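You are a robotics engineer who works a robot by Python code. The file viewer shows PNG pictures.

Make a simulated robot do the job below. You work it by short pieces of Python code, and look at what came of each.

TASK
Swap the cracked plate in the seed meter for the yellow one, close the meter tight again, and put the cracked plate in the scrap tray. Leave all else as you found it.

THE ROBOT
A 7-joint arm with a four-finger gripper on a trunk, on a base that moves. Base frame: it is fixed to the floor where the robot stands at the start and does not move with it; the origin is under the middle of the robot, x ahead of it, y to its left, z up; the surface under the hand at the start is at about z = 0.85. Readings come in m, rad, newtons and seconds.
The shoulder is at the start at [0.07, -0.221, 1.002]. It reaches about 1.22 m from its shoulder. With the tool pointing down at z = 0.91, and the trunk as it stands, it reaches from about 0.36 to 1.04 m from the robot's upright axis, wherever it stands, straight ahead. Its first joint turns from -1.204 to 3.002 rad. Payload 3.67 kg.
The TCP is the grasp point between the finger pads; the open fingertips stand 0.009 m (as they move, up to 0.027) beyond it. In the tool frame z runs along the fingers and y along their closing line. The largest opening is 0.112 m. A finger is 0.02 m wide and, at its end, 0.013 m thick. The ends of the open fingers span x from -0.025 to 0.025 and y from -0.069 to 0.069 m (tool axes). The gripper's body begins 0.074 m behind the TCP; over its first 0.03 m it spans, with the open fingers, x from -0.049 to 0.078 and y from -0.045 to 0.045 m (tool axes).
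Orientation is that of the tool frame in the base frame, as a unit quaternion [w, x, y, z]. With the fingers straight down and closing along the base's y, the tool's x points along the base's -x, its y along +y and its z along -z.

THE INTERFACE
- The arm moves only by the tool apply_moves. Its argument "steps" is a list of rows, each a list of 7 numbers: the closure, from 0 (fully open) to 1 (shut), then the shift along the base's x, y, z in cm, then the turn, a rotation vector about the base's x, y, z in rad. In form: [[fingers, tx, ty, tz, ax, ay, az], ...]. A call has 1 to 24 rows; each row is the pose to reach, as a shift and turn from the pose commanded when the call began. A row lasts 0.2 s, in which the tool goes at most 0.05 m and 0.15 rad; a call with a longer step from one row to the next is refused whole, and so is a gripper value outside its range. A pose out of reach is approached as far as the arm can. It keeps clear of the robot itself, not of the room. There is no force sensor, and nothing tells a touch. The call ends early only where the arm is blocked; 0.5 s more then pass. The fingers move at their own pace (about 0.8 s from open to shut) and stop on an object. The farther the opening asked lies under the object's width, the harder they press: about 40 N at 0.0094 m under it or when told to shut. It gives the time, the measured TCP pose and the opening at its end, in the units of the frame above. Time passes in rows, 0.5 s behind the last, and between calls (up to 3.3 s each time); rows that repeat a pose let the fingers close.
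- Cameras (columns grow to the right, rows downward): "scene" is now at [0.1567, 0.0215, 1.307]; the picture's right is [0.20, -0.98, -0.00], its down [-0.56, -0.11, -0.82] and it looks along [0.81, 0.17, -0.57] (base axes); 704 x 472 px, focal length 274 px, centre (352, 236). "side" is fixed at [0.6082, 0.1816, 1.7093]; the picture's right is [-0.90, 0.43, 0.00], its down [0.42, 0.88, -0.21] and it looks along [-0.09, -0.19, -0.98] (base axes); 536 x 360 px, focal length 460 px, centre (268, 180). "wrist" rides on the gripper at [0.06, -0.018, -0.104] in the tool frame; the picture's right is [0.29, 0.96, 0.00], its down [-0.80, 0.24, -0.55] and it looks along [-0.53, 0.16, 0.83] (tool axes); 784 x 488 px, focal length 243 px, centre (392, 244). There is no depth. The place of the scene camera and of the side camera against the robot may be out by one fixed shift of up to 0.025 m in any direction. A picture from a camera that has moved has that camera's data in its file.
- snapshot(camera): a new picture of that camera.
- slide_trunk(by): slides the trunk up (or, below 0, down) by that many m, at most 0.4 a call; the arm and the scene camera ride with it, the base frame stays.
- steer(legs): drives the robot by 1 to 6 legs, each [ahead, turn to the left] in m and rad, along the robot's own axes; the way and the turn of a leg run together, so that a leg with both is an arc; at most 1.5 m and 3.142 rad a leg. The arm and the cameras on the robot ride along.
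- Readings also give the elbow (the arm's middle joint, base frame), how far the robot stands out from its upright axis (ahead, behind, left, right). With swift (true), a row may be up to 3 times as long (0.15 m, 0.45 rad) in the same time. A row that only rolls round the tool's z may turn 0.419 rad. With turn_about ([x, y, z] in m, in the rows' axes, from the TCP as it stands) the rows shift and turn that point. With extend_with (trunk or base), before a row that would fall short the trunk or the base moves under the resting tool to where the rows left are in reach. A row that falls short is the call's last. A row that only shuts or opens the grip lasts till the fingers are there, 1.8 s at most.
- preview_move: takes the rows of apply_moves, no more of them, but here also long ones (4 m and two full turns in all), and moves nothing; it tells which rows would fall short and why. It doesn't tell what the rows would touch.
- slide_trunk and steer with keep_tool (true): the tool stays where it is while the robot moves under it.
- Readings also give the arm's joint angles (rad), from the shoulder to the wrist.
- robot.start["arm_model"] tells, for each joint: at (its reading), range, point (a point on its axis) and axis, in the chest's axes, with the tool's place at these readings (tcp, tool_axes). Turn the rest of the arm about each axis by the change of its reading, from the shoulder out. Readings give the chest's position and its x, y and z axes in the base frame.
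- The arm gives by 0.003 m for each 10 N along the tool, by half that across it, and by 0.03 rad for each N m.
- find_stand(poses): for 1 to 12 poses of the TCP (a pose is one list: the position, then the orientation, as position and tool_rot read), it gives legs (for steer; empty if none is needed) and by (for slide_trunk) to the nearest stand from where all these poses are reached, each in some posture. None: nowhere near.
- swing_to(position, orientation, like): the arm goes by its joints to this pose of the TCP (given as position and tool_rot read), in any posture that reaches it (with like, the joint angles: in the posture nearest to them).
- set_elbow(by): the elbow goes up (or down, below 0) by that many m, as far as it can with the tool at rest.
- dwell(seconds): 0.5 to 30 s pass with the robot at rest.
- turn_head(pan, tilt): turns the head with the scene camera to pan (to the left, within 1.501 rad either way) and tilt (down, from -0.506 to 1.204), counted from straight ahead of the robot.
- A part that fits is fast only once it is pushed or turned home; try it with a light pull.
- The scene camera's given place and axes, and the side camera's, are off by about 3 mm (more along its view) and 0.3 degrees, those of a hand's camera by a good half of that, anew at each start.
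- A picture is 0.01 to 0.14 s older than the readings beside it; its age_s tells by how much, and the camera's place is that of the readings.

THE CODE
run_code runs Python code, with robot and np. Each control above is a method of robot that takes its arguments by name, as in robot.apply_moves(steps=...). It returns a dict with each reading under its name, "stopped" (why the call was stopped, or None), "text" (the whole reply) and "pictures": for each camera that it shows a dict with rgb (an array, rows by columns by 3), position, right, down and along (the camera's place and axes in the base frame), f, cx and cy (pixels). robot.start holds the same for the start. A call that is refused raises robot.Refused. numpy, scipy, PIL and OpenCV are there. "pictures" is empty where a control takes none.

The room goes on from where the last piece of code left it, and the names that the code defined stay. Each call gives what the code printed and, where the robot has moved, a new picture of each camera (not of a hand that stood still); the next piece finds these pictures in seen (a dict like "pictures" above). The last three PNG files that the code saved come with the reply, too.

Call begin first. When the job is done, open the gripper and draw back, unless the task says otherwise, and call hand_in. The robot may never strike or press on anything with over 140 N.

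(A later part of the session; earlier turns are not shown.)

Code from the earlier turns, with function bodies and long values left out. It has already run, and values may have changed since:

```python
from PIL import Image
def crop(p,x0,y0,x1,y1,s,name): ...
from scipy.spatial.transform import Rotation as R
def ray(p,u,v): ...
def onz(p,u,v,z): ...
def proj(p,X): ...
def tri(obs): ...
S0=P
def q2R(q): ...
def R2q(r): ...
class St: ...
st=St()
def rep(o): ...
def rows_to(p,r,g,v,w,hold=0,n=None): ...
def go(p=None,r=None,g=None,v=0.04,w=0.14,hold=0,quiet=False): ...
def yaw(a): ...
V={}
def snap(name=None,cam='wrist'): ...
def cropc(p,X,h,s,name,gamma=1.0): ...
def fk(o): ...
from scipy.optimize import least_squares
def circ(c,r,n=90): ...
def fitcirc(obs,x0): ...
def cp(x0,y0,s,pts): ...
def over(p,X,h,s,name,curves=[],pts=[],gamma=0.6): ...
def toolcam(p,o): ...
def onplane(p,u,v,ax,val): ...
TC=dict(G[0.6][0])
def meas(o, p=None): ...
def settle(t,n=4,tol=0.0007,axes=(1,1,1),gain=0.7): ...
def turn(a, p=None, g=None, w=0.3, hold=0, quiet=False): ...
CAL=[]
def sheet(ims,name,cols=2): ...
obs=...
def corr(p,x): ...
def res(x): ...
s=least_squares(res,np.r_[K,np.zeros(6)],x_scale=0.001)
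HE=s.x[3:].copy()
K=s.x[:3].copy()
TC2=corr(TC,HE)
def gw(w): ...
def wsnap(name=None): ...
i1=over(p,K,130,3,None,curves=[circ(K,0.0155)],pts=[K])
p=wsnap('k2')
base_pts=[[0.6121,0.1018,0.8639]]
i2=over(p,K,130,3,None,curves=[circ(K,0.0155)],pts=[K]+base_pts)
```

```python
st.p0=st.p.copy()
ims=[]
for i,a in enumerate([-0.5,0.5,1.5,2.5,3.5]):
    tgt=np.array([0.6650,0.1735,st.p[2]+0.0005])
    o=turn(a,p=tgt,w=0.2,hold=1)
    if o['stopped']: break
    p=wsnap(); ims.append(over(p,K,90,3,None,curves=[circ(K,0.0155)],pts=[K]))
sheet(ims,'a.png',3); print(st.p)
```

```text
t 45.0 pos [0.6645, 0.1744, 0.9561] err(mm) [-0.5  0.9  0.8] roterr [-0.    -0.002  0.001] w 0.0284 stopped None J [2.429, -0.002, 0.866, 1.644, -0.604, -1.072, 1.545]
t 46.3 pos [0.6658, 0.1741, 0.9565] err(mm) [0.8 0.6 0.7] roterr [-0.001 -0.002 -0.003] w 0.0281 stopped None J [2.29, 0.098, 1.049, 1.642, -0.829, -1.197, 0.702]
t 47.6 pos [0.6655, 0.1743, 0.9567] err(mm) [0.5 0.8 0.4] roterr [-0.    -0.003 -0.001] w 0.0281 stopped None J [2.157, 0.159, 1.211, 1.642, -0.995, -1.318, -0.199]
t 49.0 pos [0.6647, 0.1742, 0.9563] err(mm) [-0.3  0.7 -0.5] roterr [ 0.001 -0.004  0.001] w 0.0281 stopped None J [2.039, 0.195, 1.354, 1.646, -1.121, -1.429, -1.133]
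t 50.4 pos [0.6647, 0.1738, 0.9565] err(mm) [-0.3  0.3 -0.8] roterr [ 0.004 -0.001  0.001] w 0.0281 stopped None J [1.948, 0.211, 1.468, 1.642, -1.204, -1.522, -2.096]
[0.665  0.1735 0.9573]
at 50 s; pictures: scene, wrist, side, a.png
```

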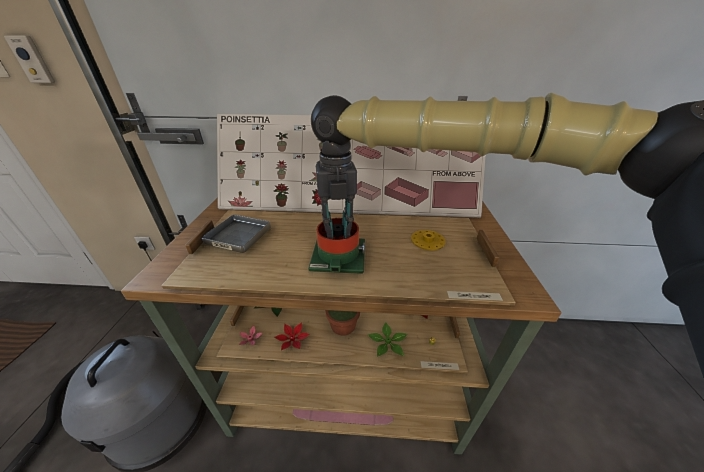

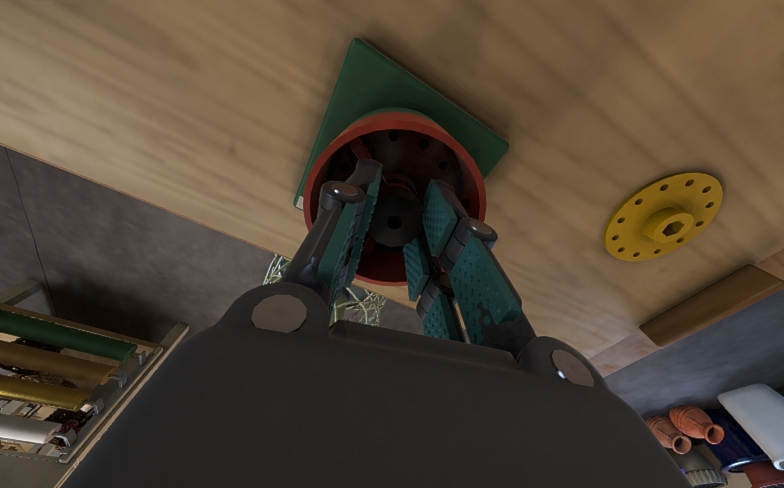

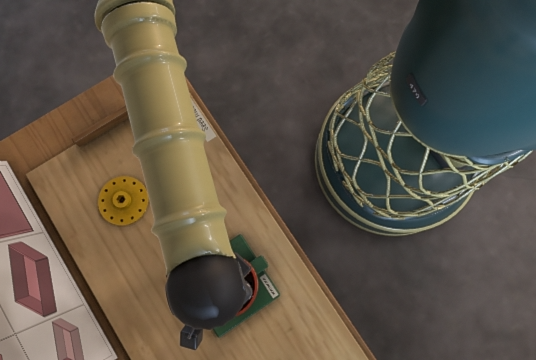

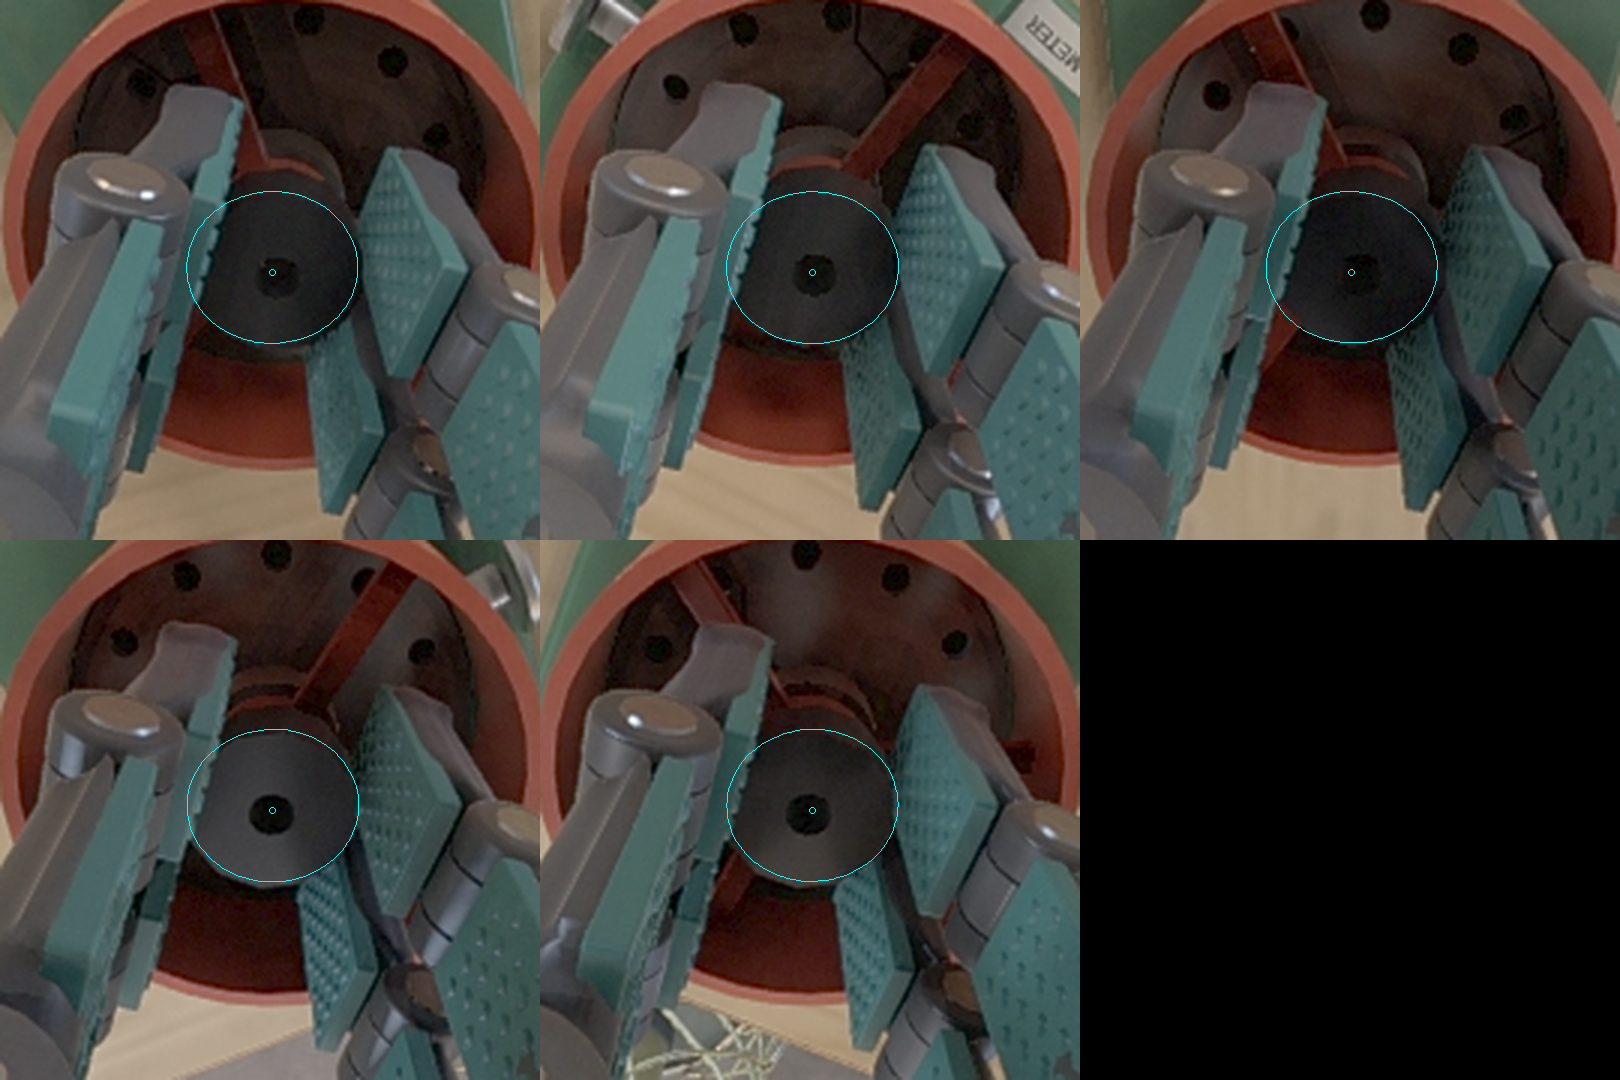

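```python
print(st.last['text'])
z0=st.p.copy()
o=go(st.p+[0,0,0.004],v=0.002,hold=3)
p=wsnap('k3'); 
i1=over(p,K,130,4,'a.png',curves=[circ(K,0.0155)],pts=[K])
```

```text
t: 50.4
position: [0.6647, 0.1738, 0.9565]
tool_rot: [-0.002, 0.984, 0.179, 0.001]
width: 0.0281
joint angles: [1.948, 0.211, 1.468, 1.642, -1.204, -1.522, -2.096]
elbow: [0.5509, -0.2941, 1.1889]
joints allow a turn about the tool's z of: [5.585, -0.873]
trunk travel left (down, up): [-0.45, 0.39]
robot x, y, heading: [-0.0016, -0.0019, 0.001]
stands out: [0.74, 0.28, 0.3, 0.366]
chest position: [0.0001, -0.0007, 1.0005]
chest axes: [[1.0, -0.0002, -0.0004], [0.0002, 1.0, 0.0004], [0.0004, -0.0004, 1.0]]
head pan, tilt: [0.202, 0.606]
t 51.4 pos [0.6648, 0.1739, 0.9565] err(mm) [-0.2  0.4 -4.8] roterr [0.002 0.    0.005] w 0.0281 stopped None J [1.95, 0.211, 1.466, 1.642, -1.203, -1.524, -2.1]
a.png origin 263 92 scale 4
at 51 s; pictures: scene, wrist, side, a.png
```

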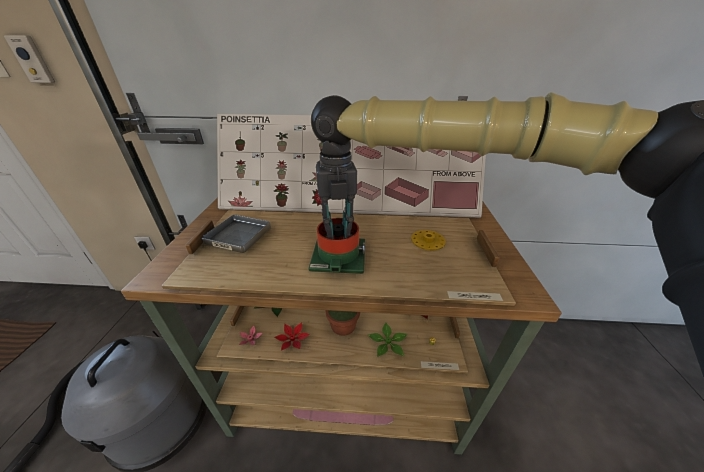

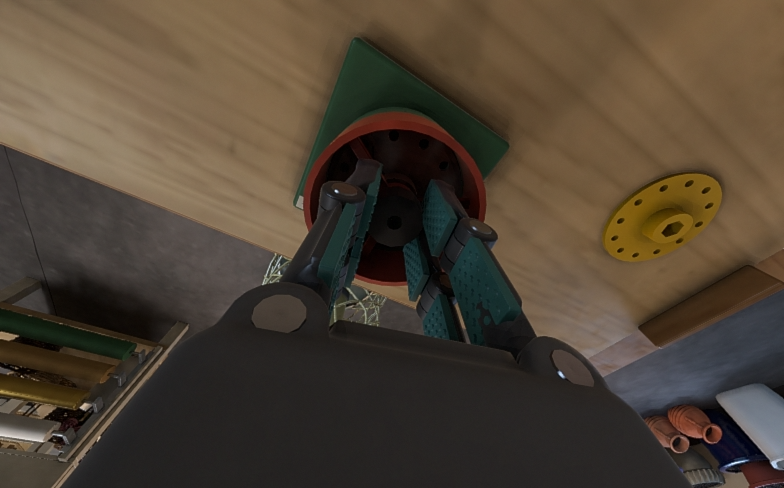

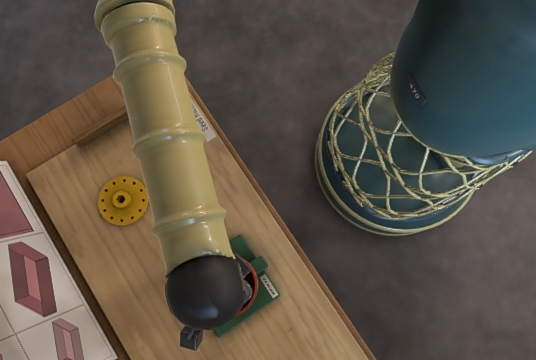

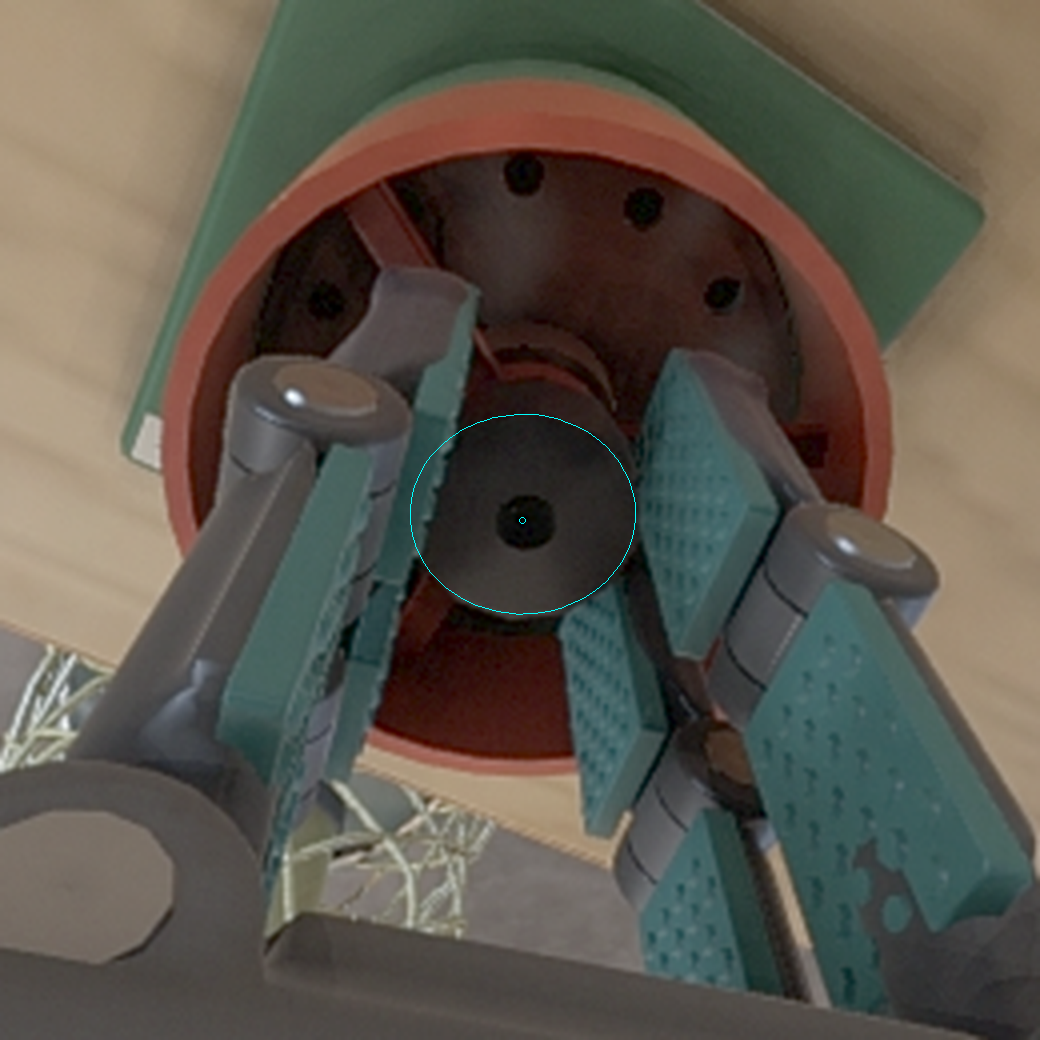

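```python
AX=np.array([0.6650,0.1738])
def descend(z,xy=None,zpre=0.022):
    xy=AX if xy is None else xy
    go([xy[0],xy[1],z+zpre],v=0.01,hold=1,quiet=True); settle([xy[0],xy[1],z+zpre],n=3,tol=0.001)
    go(st.p+[0,0,-zpre],v=0.005,hold=1,quiet=True); settle([xy[0],xy[1],z],n=3,tol=0.001)
def regrip(a,z):
    go(g=gw(0.040),hold=3,quiet=True)
    go([AX[0],AX[1],0.99],v=0.01,quiet=True)
    turn(a,w=0.35,quiet=True)
    descend(z)
    return go(g=gw(0.017),hold=4)
go(z0,hold=1)
total=5.6
o=regrip(-2.1,0.9565)
zs=o['position'][2]
for a in [-1.1,-0.1,0.9,1.9,2.9,3.5]:
    z=st.last['position'][2]
    o=turn(a,p=[AX[0],AX[1],z+0.002],w=0.2,hold=1)
    if o['stopped']: break
total+=5.6
z0=st.p.copy()
o=go([AX[0],AX[1],o['position'][2]+0.005],v=0.002,hold=3)
p=wsnap('k4'); 
i1=over(p,K,130,4,'a.png',curves=[circ(K,0.0155)],pts=[K])
```

```text
t 51.9 pos [0.6648, 0.1739, 0.9565] err(mm) [-0.2  0.4 -0.8] roterr [0.004 0.001 0.005] w 0.0281 stopped None J [1.95, 0.209, 1.464, 1.641, -1.201, -1.522, -2.101]
settled [0.6656, 0.1743, 0.9786] res [0.6 0.5 0.1] cmd off [ 0.5 -0.8 -0.7] n 1
settled [0.6649, 0.173, 0.9564] res [-0.1 -0.8 -0.1] cmd off [ 0.8 -1.1 -0.8] n 2
t 64.3 pos [0.6647, 0.1732, 0.9565] err(mm) [-1.1  0.5  0.8] roterr [-0.006  0.006  0.006] w 0.0277 stopped None J [2.637, -0.243, 0.567, 1.637, -0.099, -0.963, 2.759]
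t 65.7 pos [0.6644, 0.1732, 0.9567] err(mm) [-0.6 -0.6 -1.8] roterr [-0.004  0.     0.004] w 0.0277 stopped None J [2.517, -0.086, 0.75, 1.641, -0.426, -1.016, 2.012]
t 67.0 pos [0.6647, 0.1746, 0.9562] err(mm) [-0.3  0.8 -2.5] roterr [-0.004 -0.008  0.002] w 0.0277 stopped None J [2.375, 0.044, 0.944, 1.644, -0.709, -1.122, 1.218]
t 68.3 pos [0.6649, 0.1746, 0.9564] err(mm) [-0.1  0.8 -1.8] roterr [ 0.001 -0.006  0.002] w 0.0277 stopped None J [2.229, 0.131, 1.127, 1.644, -0.913, -1.253, 0.354]
t 69.6 pos [0.665, 0.1746, 0.9567] err(mm) [ 0.   0.8 -1.7] roterr [-0.001 -0.004  0.002] w 0.0277 stopped None J [2.105, 0.178, 1.278, 1.644, -1.054, -1.37, -0.567]
t 71.1 pos [0.6654, 0.1727, 0.9569] err(mm) [ 0.4 -1.1 -1.8] roterr [-0.002 -0.002  0.005] w 0.0277 stopped None J [2.004, 0.201, 1.401, 1.641, -1.155, -1.471, -1.522]
t 72.1 pos [0.6655, 0.1727, 0.957] err(mm) [ 0.5 -1.1 -1.9] roterr [-0.    -0.     0.003] w 0.0277 stopped None J [1.951, 0.209, 1.466, 1.641, -1.203, -1.524, -2.1]
t 73.2 pos [0.6657, 0.1731, 0.9571] err(mm) [ 0.7 -0.7 -4.9] roterr [0.002 0.    0.006] w 0.0277 stopped None J [1.951, 0.208, 1.466, 1.639, -1.201, -1.524, -2.101]
a.png origin 264 90 scale 4
at 73 s; pictures: scene, wrist, side, a.png
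```

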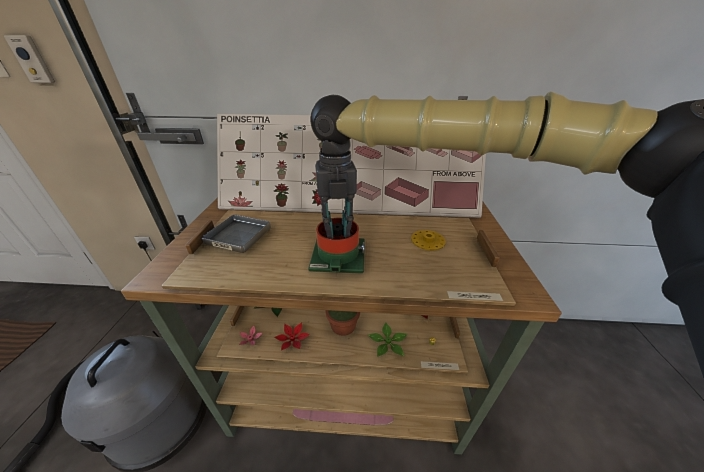

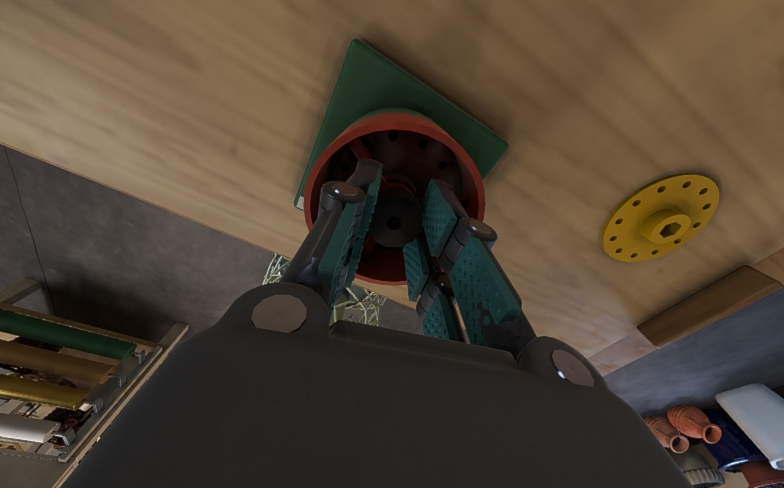

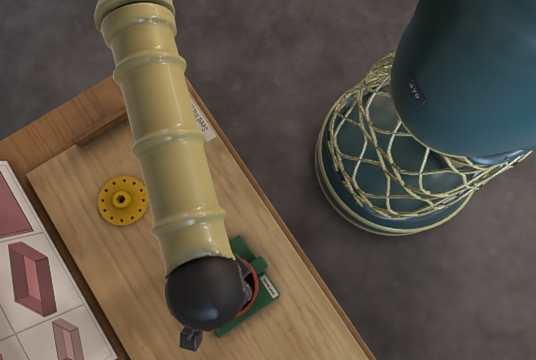

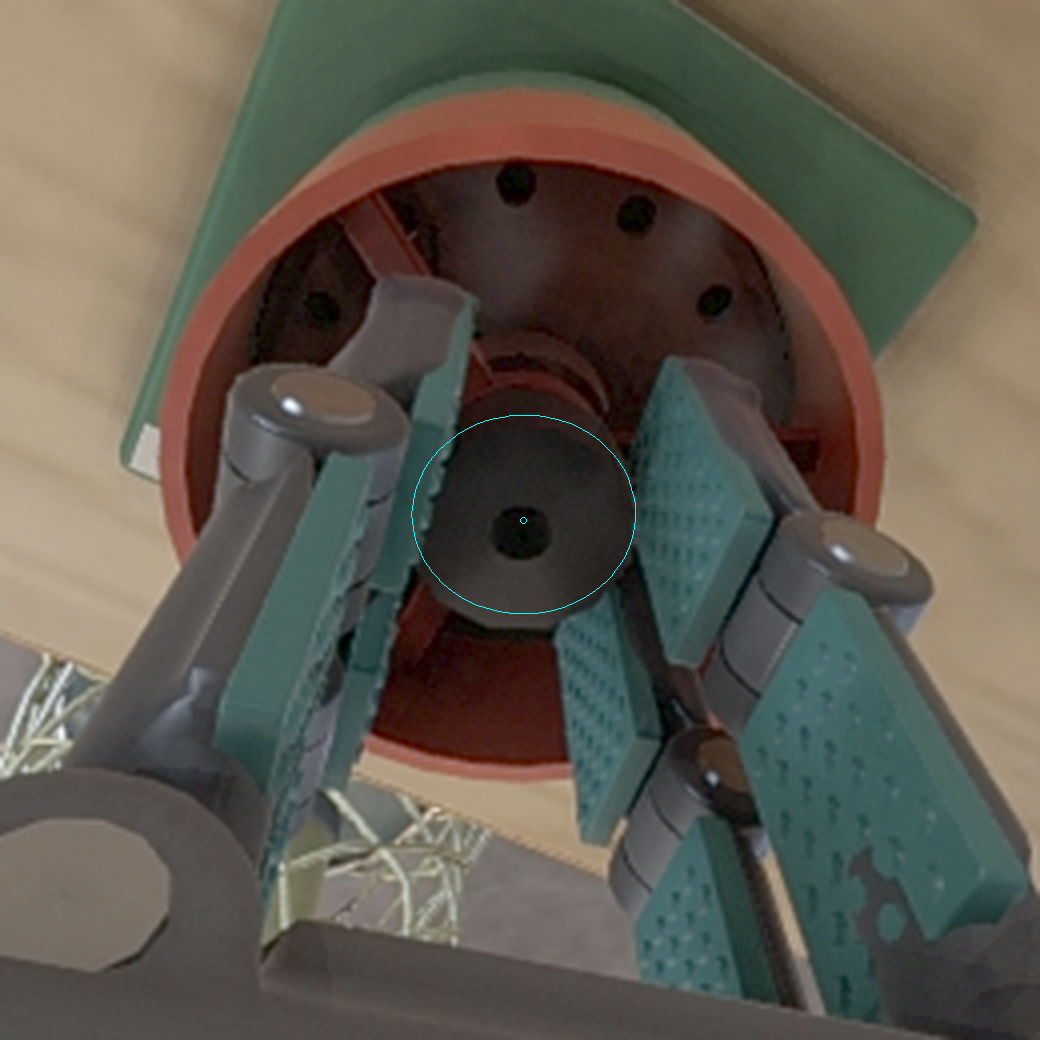

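```python
for i in range(2):
    o=go(st.p+[0,0,0.002],v=0.002,hold=3)
p=wsnap('k5'); 
i1=over(p,K,130,4,'a.png',curves=[circ(K,0.0155)],pts=[K])
```

```text
t 74.1 pos [0.6651, 0.1756, 0.9575] err(mm) [ 0.1  1.8 -6.5] roterr [ 0.002  0.    -0.   ] w 0.0277 stopped None J [1.953, 0.208, 1.466, 1.639, -1.201, -1.524, -2.096]
t 75.0 pos [0.6664, 0.1748, 0.9607] err(mm) [ 1.4  1.  -5.3] roterr [ 0.002  0.    -0.   ] w 0.0277 stopped None J [1.957, 0.206, 1.468, 1.635, -1.197, -1.525, -2.1]
a.png origin 267 90 scale 4
at 75 s; pictures: scene, wrist, side, a.png
```

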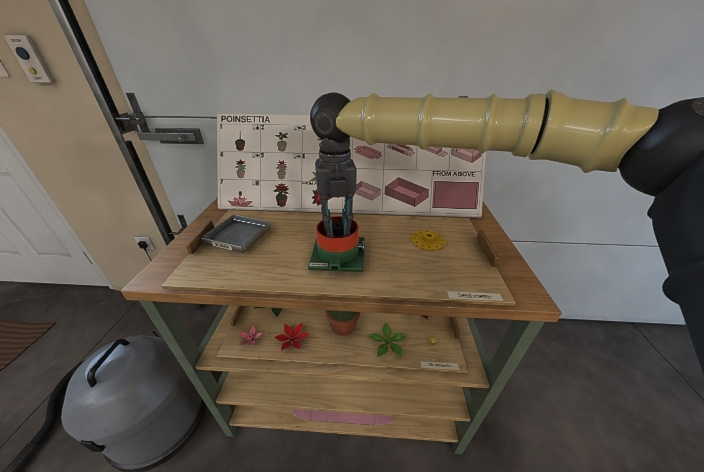

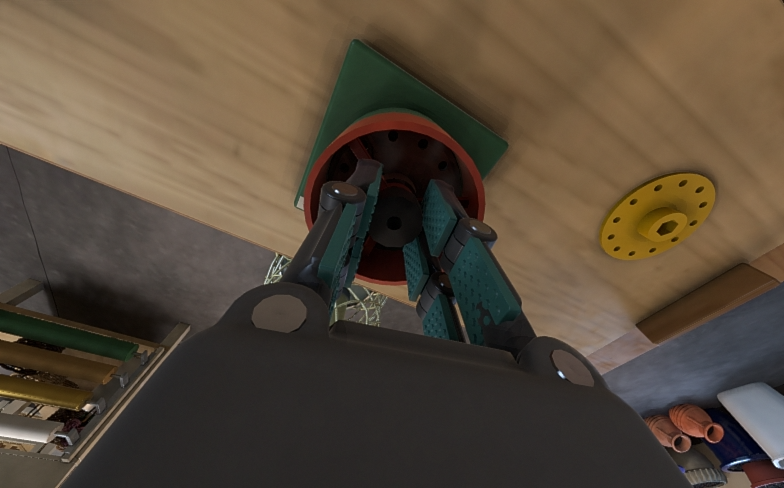

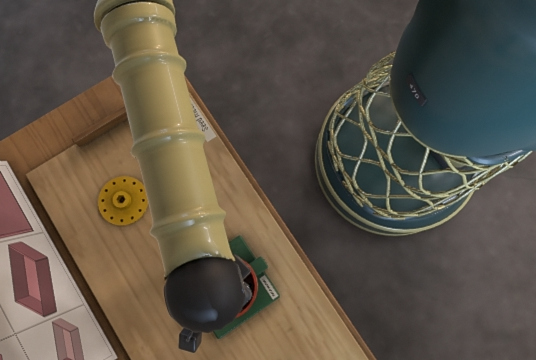

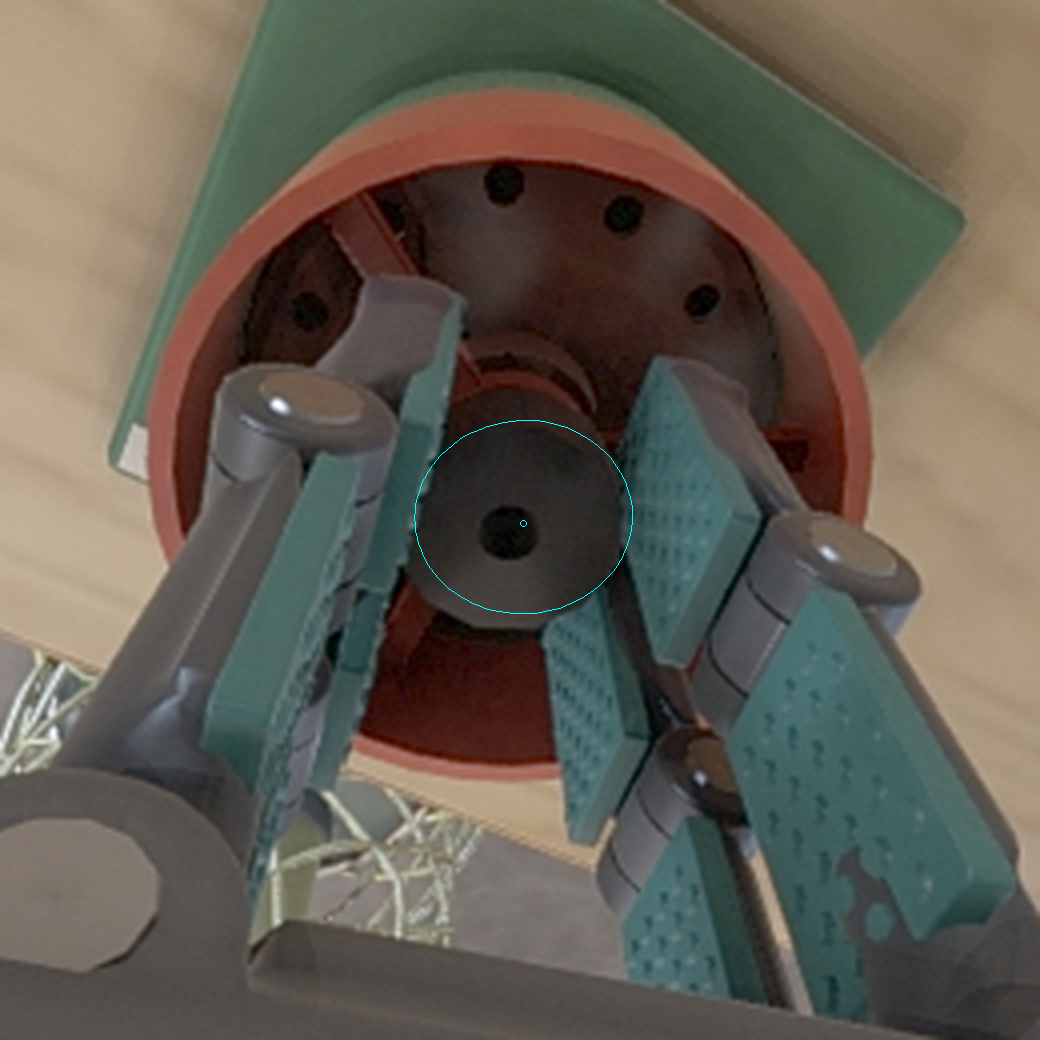

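```python
o=go([AX[0],AX[1],0.9565],v=0.002,hold=2)
go(g=gw(0.040),hold=3,quiet=True)
go([AX[0],AX[1],0.99],v=0.01,hold=1,quiet=True)
CAL=[]
for a in (3.14,1.57,0,-1.57):
    o=turn(a,hold=2,quiet=True); p=wsnap(); CAL.append((p,o))
ims=[over(p,K,45,6,None,pts=[K]) for p,o in CAL]
sheet(ims,'a.png')
for p,o in CAL: print((proj(p,K)-45).astype(int),proj(p,K))
over(CAL[2][0],K,110,4,'b.png',pts=base_pts);
```

```text
t 76.5 pos [0.6668, 0.175, 0.958] err(mm) [1.8 1.2 1.5] roterr [ 0.004 -0.001 -0.   ] w 0.0277 stopped None J [1.955, 0.208, 1.463, 1.637, -1.199, -1.518, -2.098]
[348 152] [393.0382 197.4262]
[350 149] [395.3743 194.6258]
[346 150] [391.3354 195.6532]
[349 151] [394.5875 196.8299]
b.png origin 281 85 scale 4
at 85 s; pictures: scene, wrist, side, a.png, b.png
```

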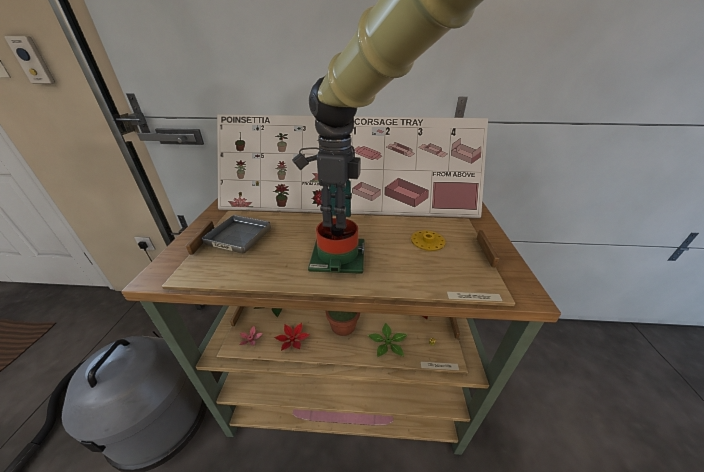

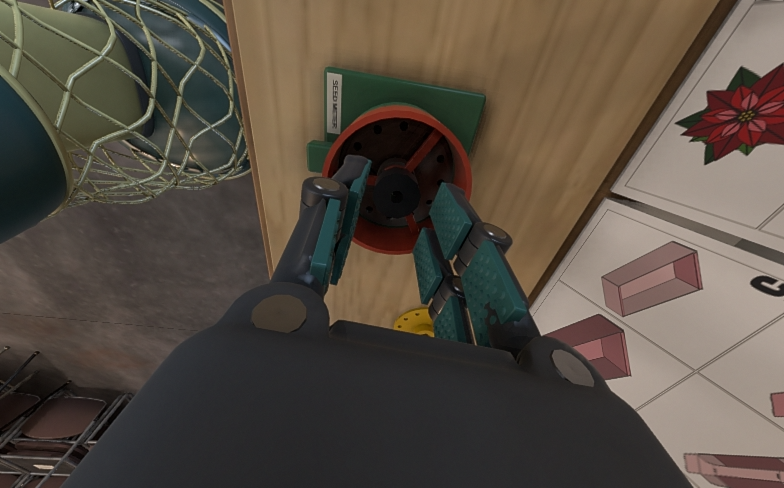

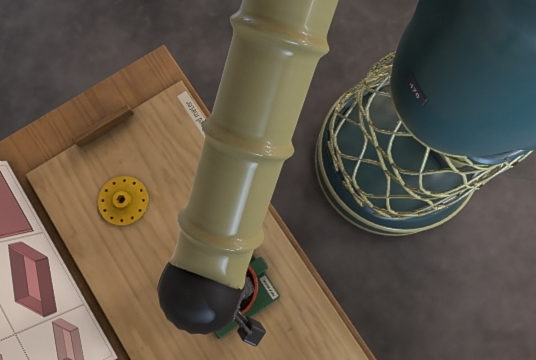

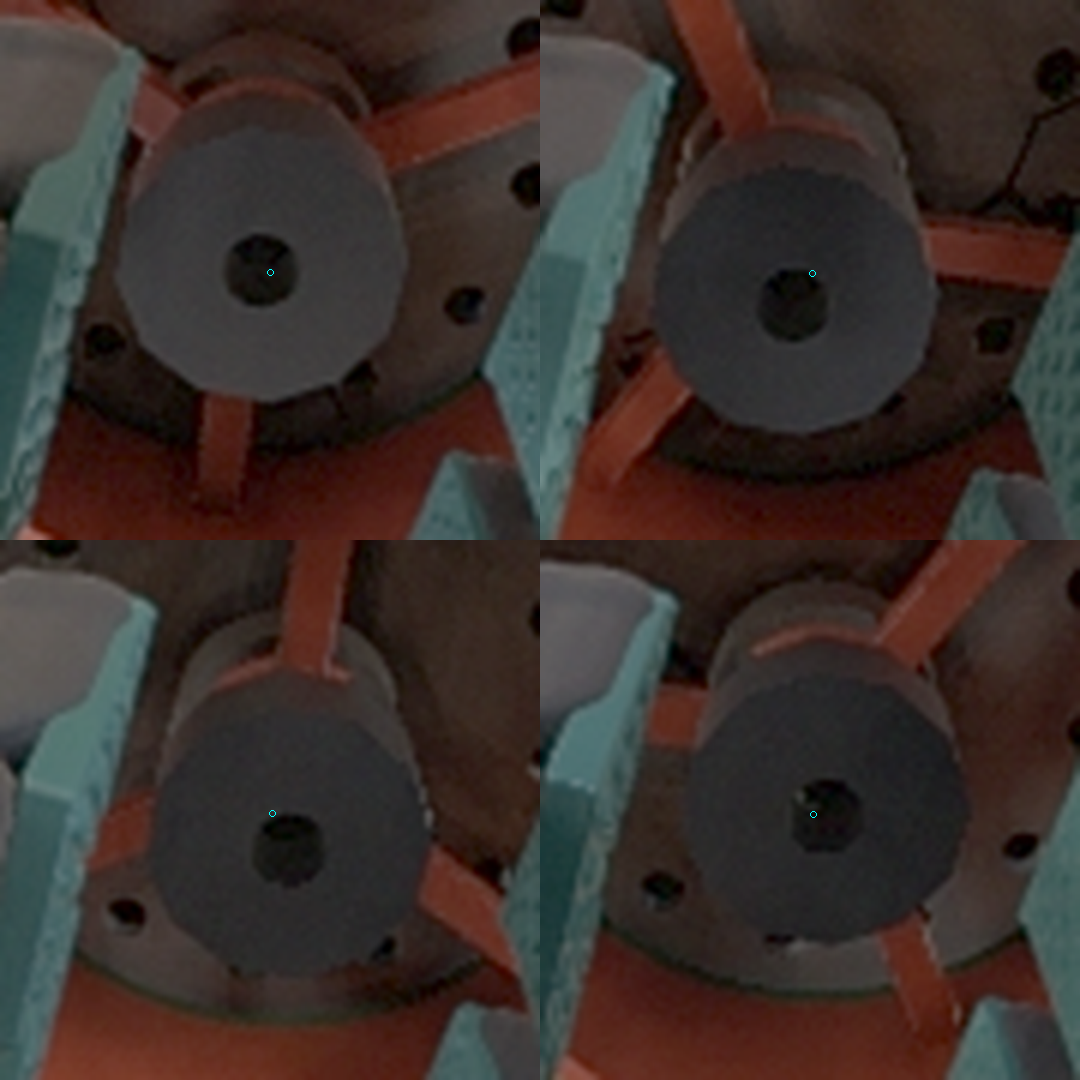

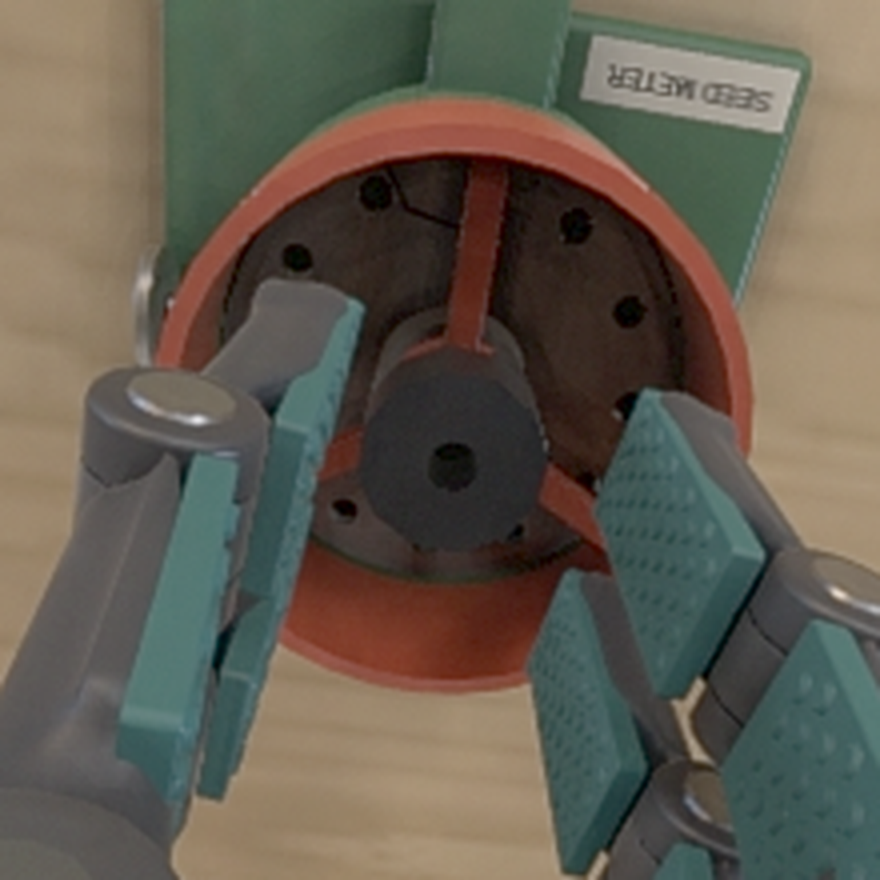

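```python
X,e=tri([(CAL[0][0],348+262/6,152+270/6),(CAL[1][0],350+254/6,149+305/6),(CAL[2][0],346+289/6,150+310/6),(CAL[3][0],349+286/6,151+276/6)])
print(X,e)
AX=X[:2].copy(); K2=X.copy()
turn(-2.1,quiet=True)
descend(0.957)
o=go(g=gw(0.017),hold=4)
for a in [-1.1,-0.1,0.9,1.9,2.9,3.5]:
    z=st.last['position'][2]
    o=turn(a,p=[AX[0],AX[1],z+0.0003],w=0.2,hold=1)
    if o['stopped']: break
total+=5.6
z0=st.p.copy()
p0=wsnap('k6')
o=go([AX[0],AX[1],o['position'][2]+0.004],v=0.002,hold=3)
p=wsnap('k7'); 
sheet([over(q,K2,130,3,None,curves=[circ(K2,0.0155)],pts=[K2]) for q in (p0,p)],'a.png')
```

```text
[0.6666 0.175  0.948 ] [array([-0.9,  0.4]), array([ 0.2, -0.3]), array([-0.4, -0.5]), array([1. , 0.3])]
settled [0.6667, 0.1741, 0.9795] res [ 0.1 -0.9  0.5] cmd off [ 0.4 -1.9 -1.2] n 1
settled [0.6671, 0.1755, 0.9565] res [ 0.5  0.5 -0.5] cmd off [-0.3 -0.5 -0.8] n 2
t 91.0 pos [0.6673, 0.1754, 0.9565] err(mm) [1.  0.9 0.3] roterr [-0.002  0.003 -0.003] w 0.028 stopped None J [2.634, -0.241, 0.572, 1.634, -0.11, -0.963, 2.773]
t 92.4 pos [0.6672, 0.1755, 0.9568] err(mm) [0.6 0.5 0. ] roterr [-0.005 -0.001 -0.   ] w 0.028 stopped None J [2.515, -0.089, 0.752, 1.634, -0.429, -1.021, 2.018]
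t 93.9 pos [0.6672, 0.1754, 0.957] err(mm) [ 0.6  0.4 -0.1] roterr [-0.    -0.004  0.004] w 0.028 stopped None J [2.372, 0.04, 0.942, 1.637, -0.703, -1.124, 1.211]
t 95.2 pos [0.6667, 0.1758, 0.9588] err(mm) [0.1 0.8 1.5] roterr [ 0.001 -0.002  0.   ] w 0.028 stopped None J [2.231, 0.124, 1.121, 1.635, -0.904, -1.25, 0.346]
t 96.5 pos [0.6666, 0.1758, 0.959] err(mm) [-0.   0.8 -0.1] roterr [ 0.002 -0.001  0.005] w 0.028 stopped None J [2.103, 0.176, 1.279, 1.635, -1.051, -1.372, -0.574]
t 97.9 pos [0.6667, 0.1757, 0.9592] err(mm) [ 0.1  0.7 -0.1] roterr [ 0.002  0.002 -0.001] w 0.028 stopped None J [2.002, 0.199, 1.401, 1.634, -1.15, -1.471, -1.524]
t 98.8 pos [0.6668, 0.1758, 0.9593] err(mm) [ 0.2  0.8 -0.2] roterr [-0.001  0.004  0.001] w 0.028 stopped None J [1.944, 0.204, 1.468, 1.634, -1.203, -1.527, -2.101]
t 99.9 pos [0.6665, 0.1759, 0.9603] err(mm) [-0.1  0.9 -3. ] roterr [-0.001  0.004 -0.   ] w 0.028 stopped None J [1.948, 0.204, 1.466, 1.634, -1.201, -1.525, -2.1]
at 100 s; pictures: scene, wrist, side, a.png
```

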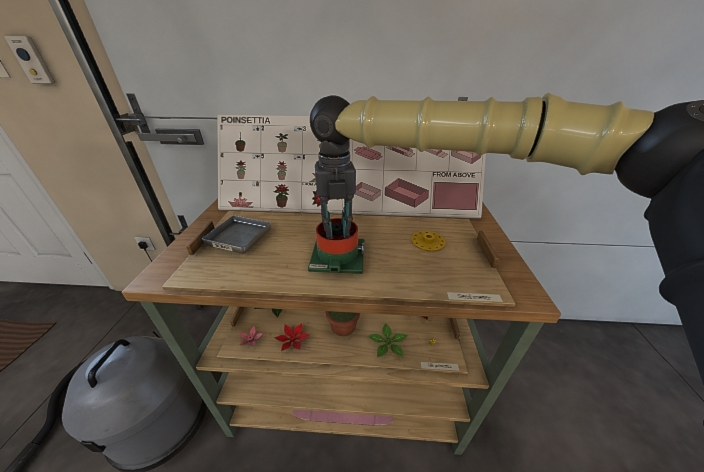

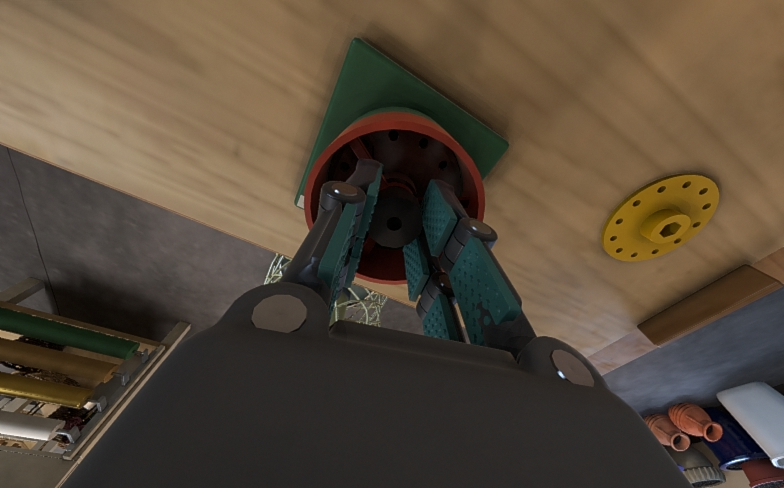

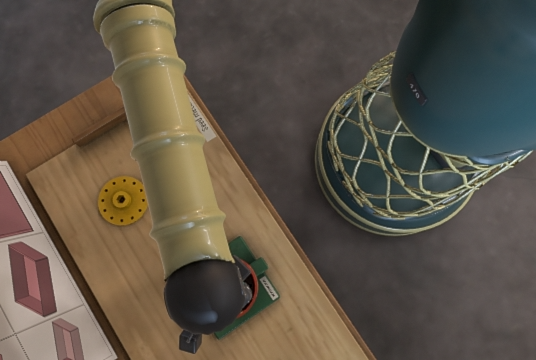

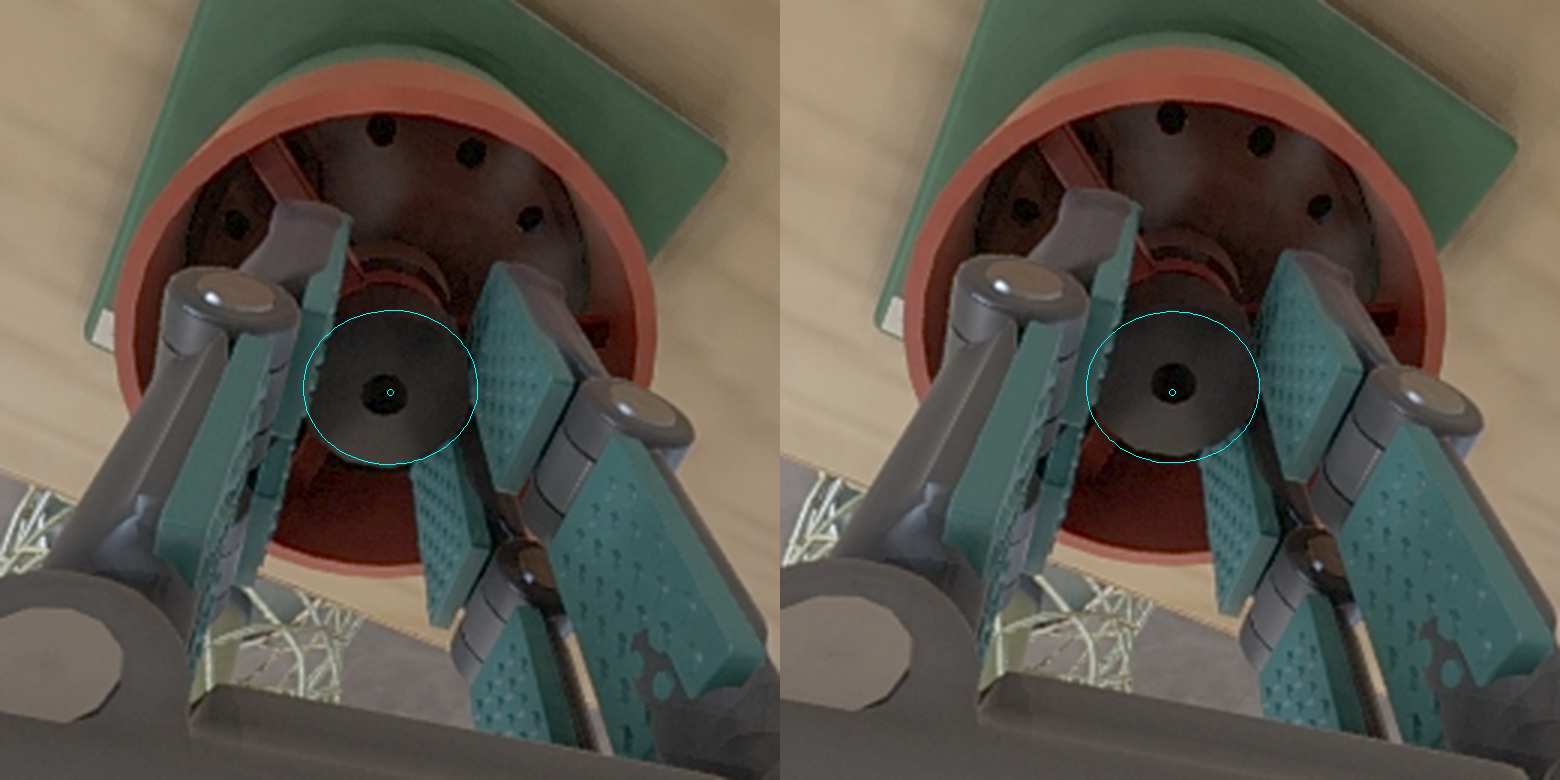

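```python
def unscrew_cycle(zg):
    global total
    go([AX[0],AX[1],st.last['position'][2]-0.0005],v=0.002,hold=1,quiet=True)
    o=regrip(-2.1,zg)
    pa=wsnap()
    for a in [-1.1,-0.1,0.9,1.9,2.9,3.5]:
        z=st.last['position'][2]
        o=turn(a,p=[AX[0],AX[1],z+0.0005],w=0.2,hold=1)
        if o['stopped']: break
    total+=5.6
    p0=wsnap()
    o=go([AX[0],AX[1],o['position'][2]+0.005],v=0.002,hold=3)
    p=wsnap()
    ims=[]
    for q in (p0,p):
        im=(255*(q['rgb']/255.)**0.6).astype(np.uint8)
        ims.append(Image.fromarray(im).crop((265,70,525,330)).resize((780,780),Image.LANCZOS))
    sheet(ims,'a.png')
    return p0,p
AX=np.array([0.6668,0.1755])
pp=unscrew_cycle(0.958)
```

```text
settled [0.666, 0.1747, 0.98] res [-0.8 -0.8  0. ] cmd off [ 0.3  0.1 -1.6] n 2
settled [0.6673, 0.1748, 0.9581] res [ 0.5 -0.7  0.1] cmd off [ 0.2 -1.3 -1.8] n 2
t 113.8 pos [0.6665, 0.1748, 0.9576] err(mm) [-0.5  0.6  1.4] roterr [0.005 0.003 0.004] w 0.0285 stopped None J [2.634, -0.239, 0.571, 1.635, -0.105, -0.958, 2.765]
t 115.3 pos [0.667, 0.1753, 0.9578] err(mm) [ 0.2 -0.2 -0.3] roterr [-0.007 -0.003  0.006] w 0.0285 stopped None J [2.508, -0.082, 0.761, 1.632, -0.445, -1.023, 2.025]
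t 116.6 pos [0.6686, 0.1777, 0.9591] err(mm) [1.8 2.2 0.8] roterr [-0.    -0.004  0.006] w 0.0285 stopped None J [2.368, 0.044, 0.949, 1.634, -0.712, -1.127, 1.216]
t 117.9 pos [0.6683, 0.1781, 0.9593] err(mm) [ 1.5  2.6 -0.3] roterr [ 0.003 -0.001  0.   ] w 0.0285 stopped None J [2.232, 0.124, 1.122, 1.634, -0.902, -1.251, 0.346]
t 119.2 pos [0.6677, 0.1769, 0.9591] err(mm) [ 0.9  1.4 -0.7] roterr [ 0.004 -0.001 -0.001] w 0.0285 stopped None J [2.101, 0.175, 1.279, 1.634, -1.051, -1.37, -0.569]
t 120.5 pos [0.6675, 0.1764, 0.9593] err(mm) [ 0.7  0.9 -0.3] roterr [0.002 0.002 0.005] w 0.0285 stopped None J [1.995, 0.199, 1.41, 1.634, -1.159, -1.478, -1.522]
t 121.5 pos [0.6661, 0.1753, 0.959] err(mm) [-0.7 -0.2 -0.8] roterr [0.004 0.003 0.003] w 0.0285 stopped None J [1.944, 0.206, 1.47, 1.634, -1.204, -1.527, -2.101]
t 122.8 pos [0.6676, 0.1774, 0.9596] err(mm) [ 0.8  1.9 -4.4] roterr [0.001 0.004 0.001] w 0.0285 stopped None J [1.946, 0.202, 1.468, 1.63, -1.203, -1.529, -2.1]
at 123 s; pictures: scene, wrist, side, a.png
```

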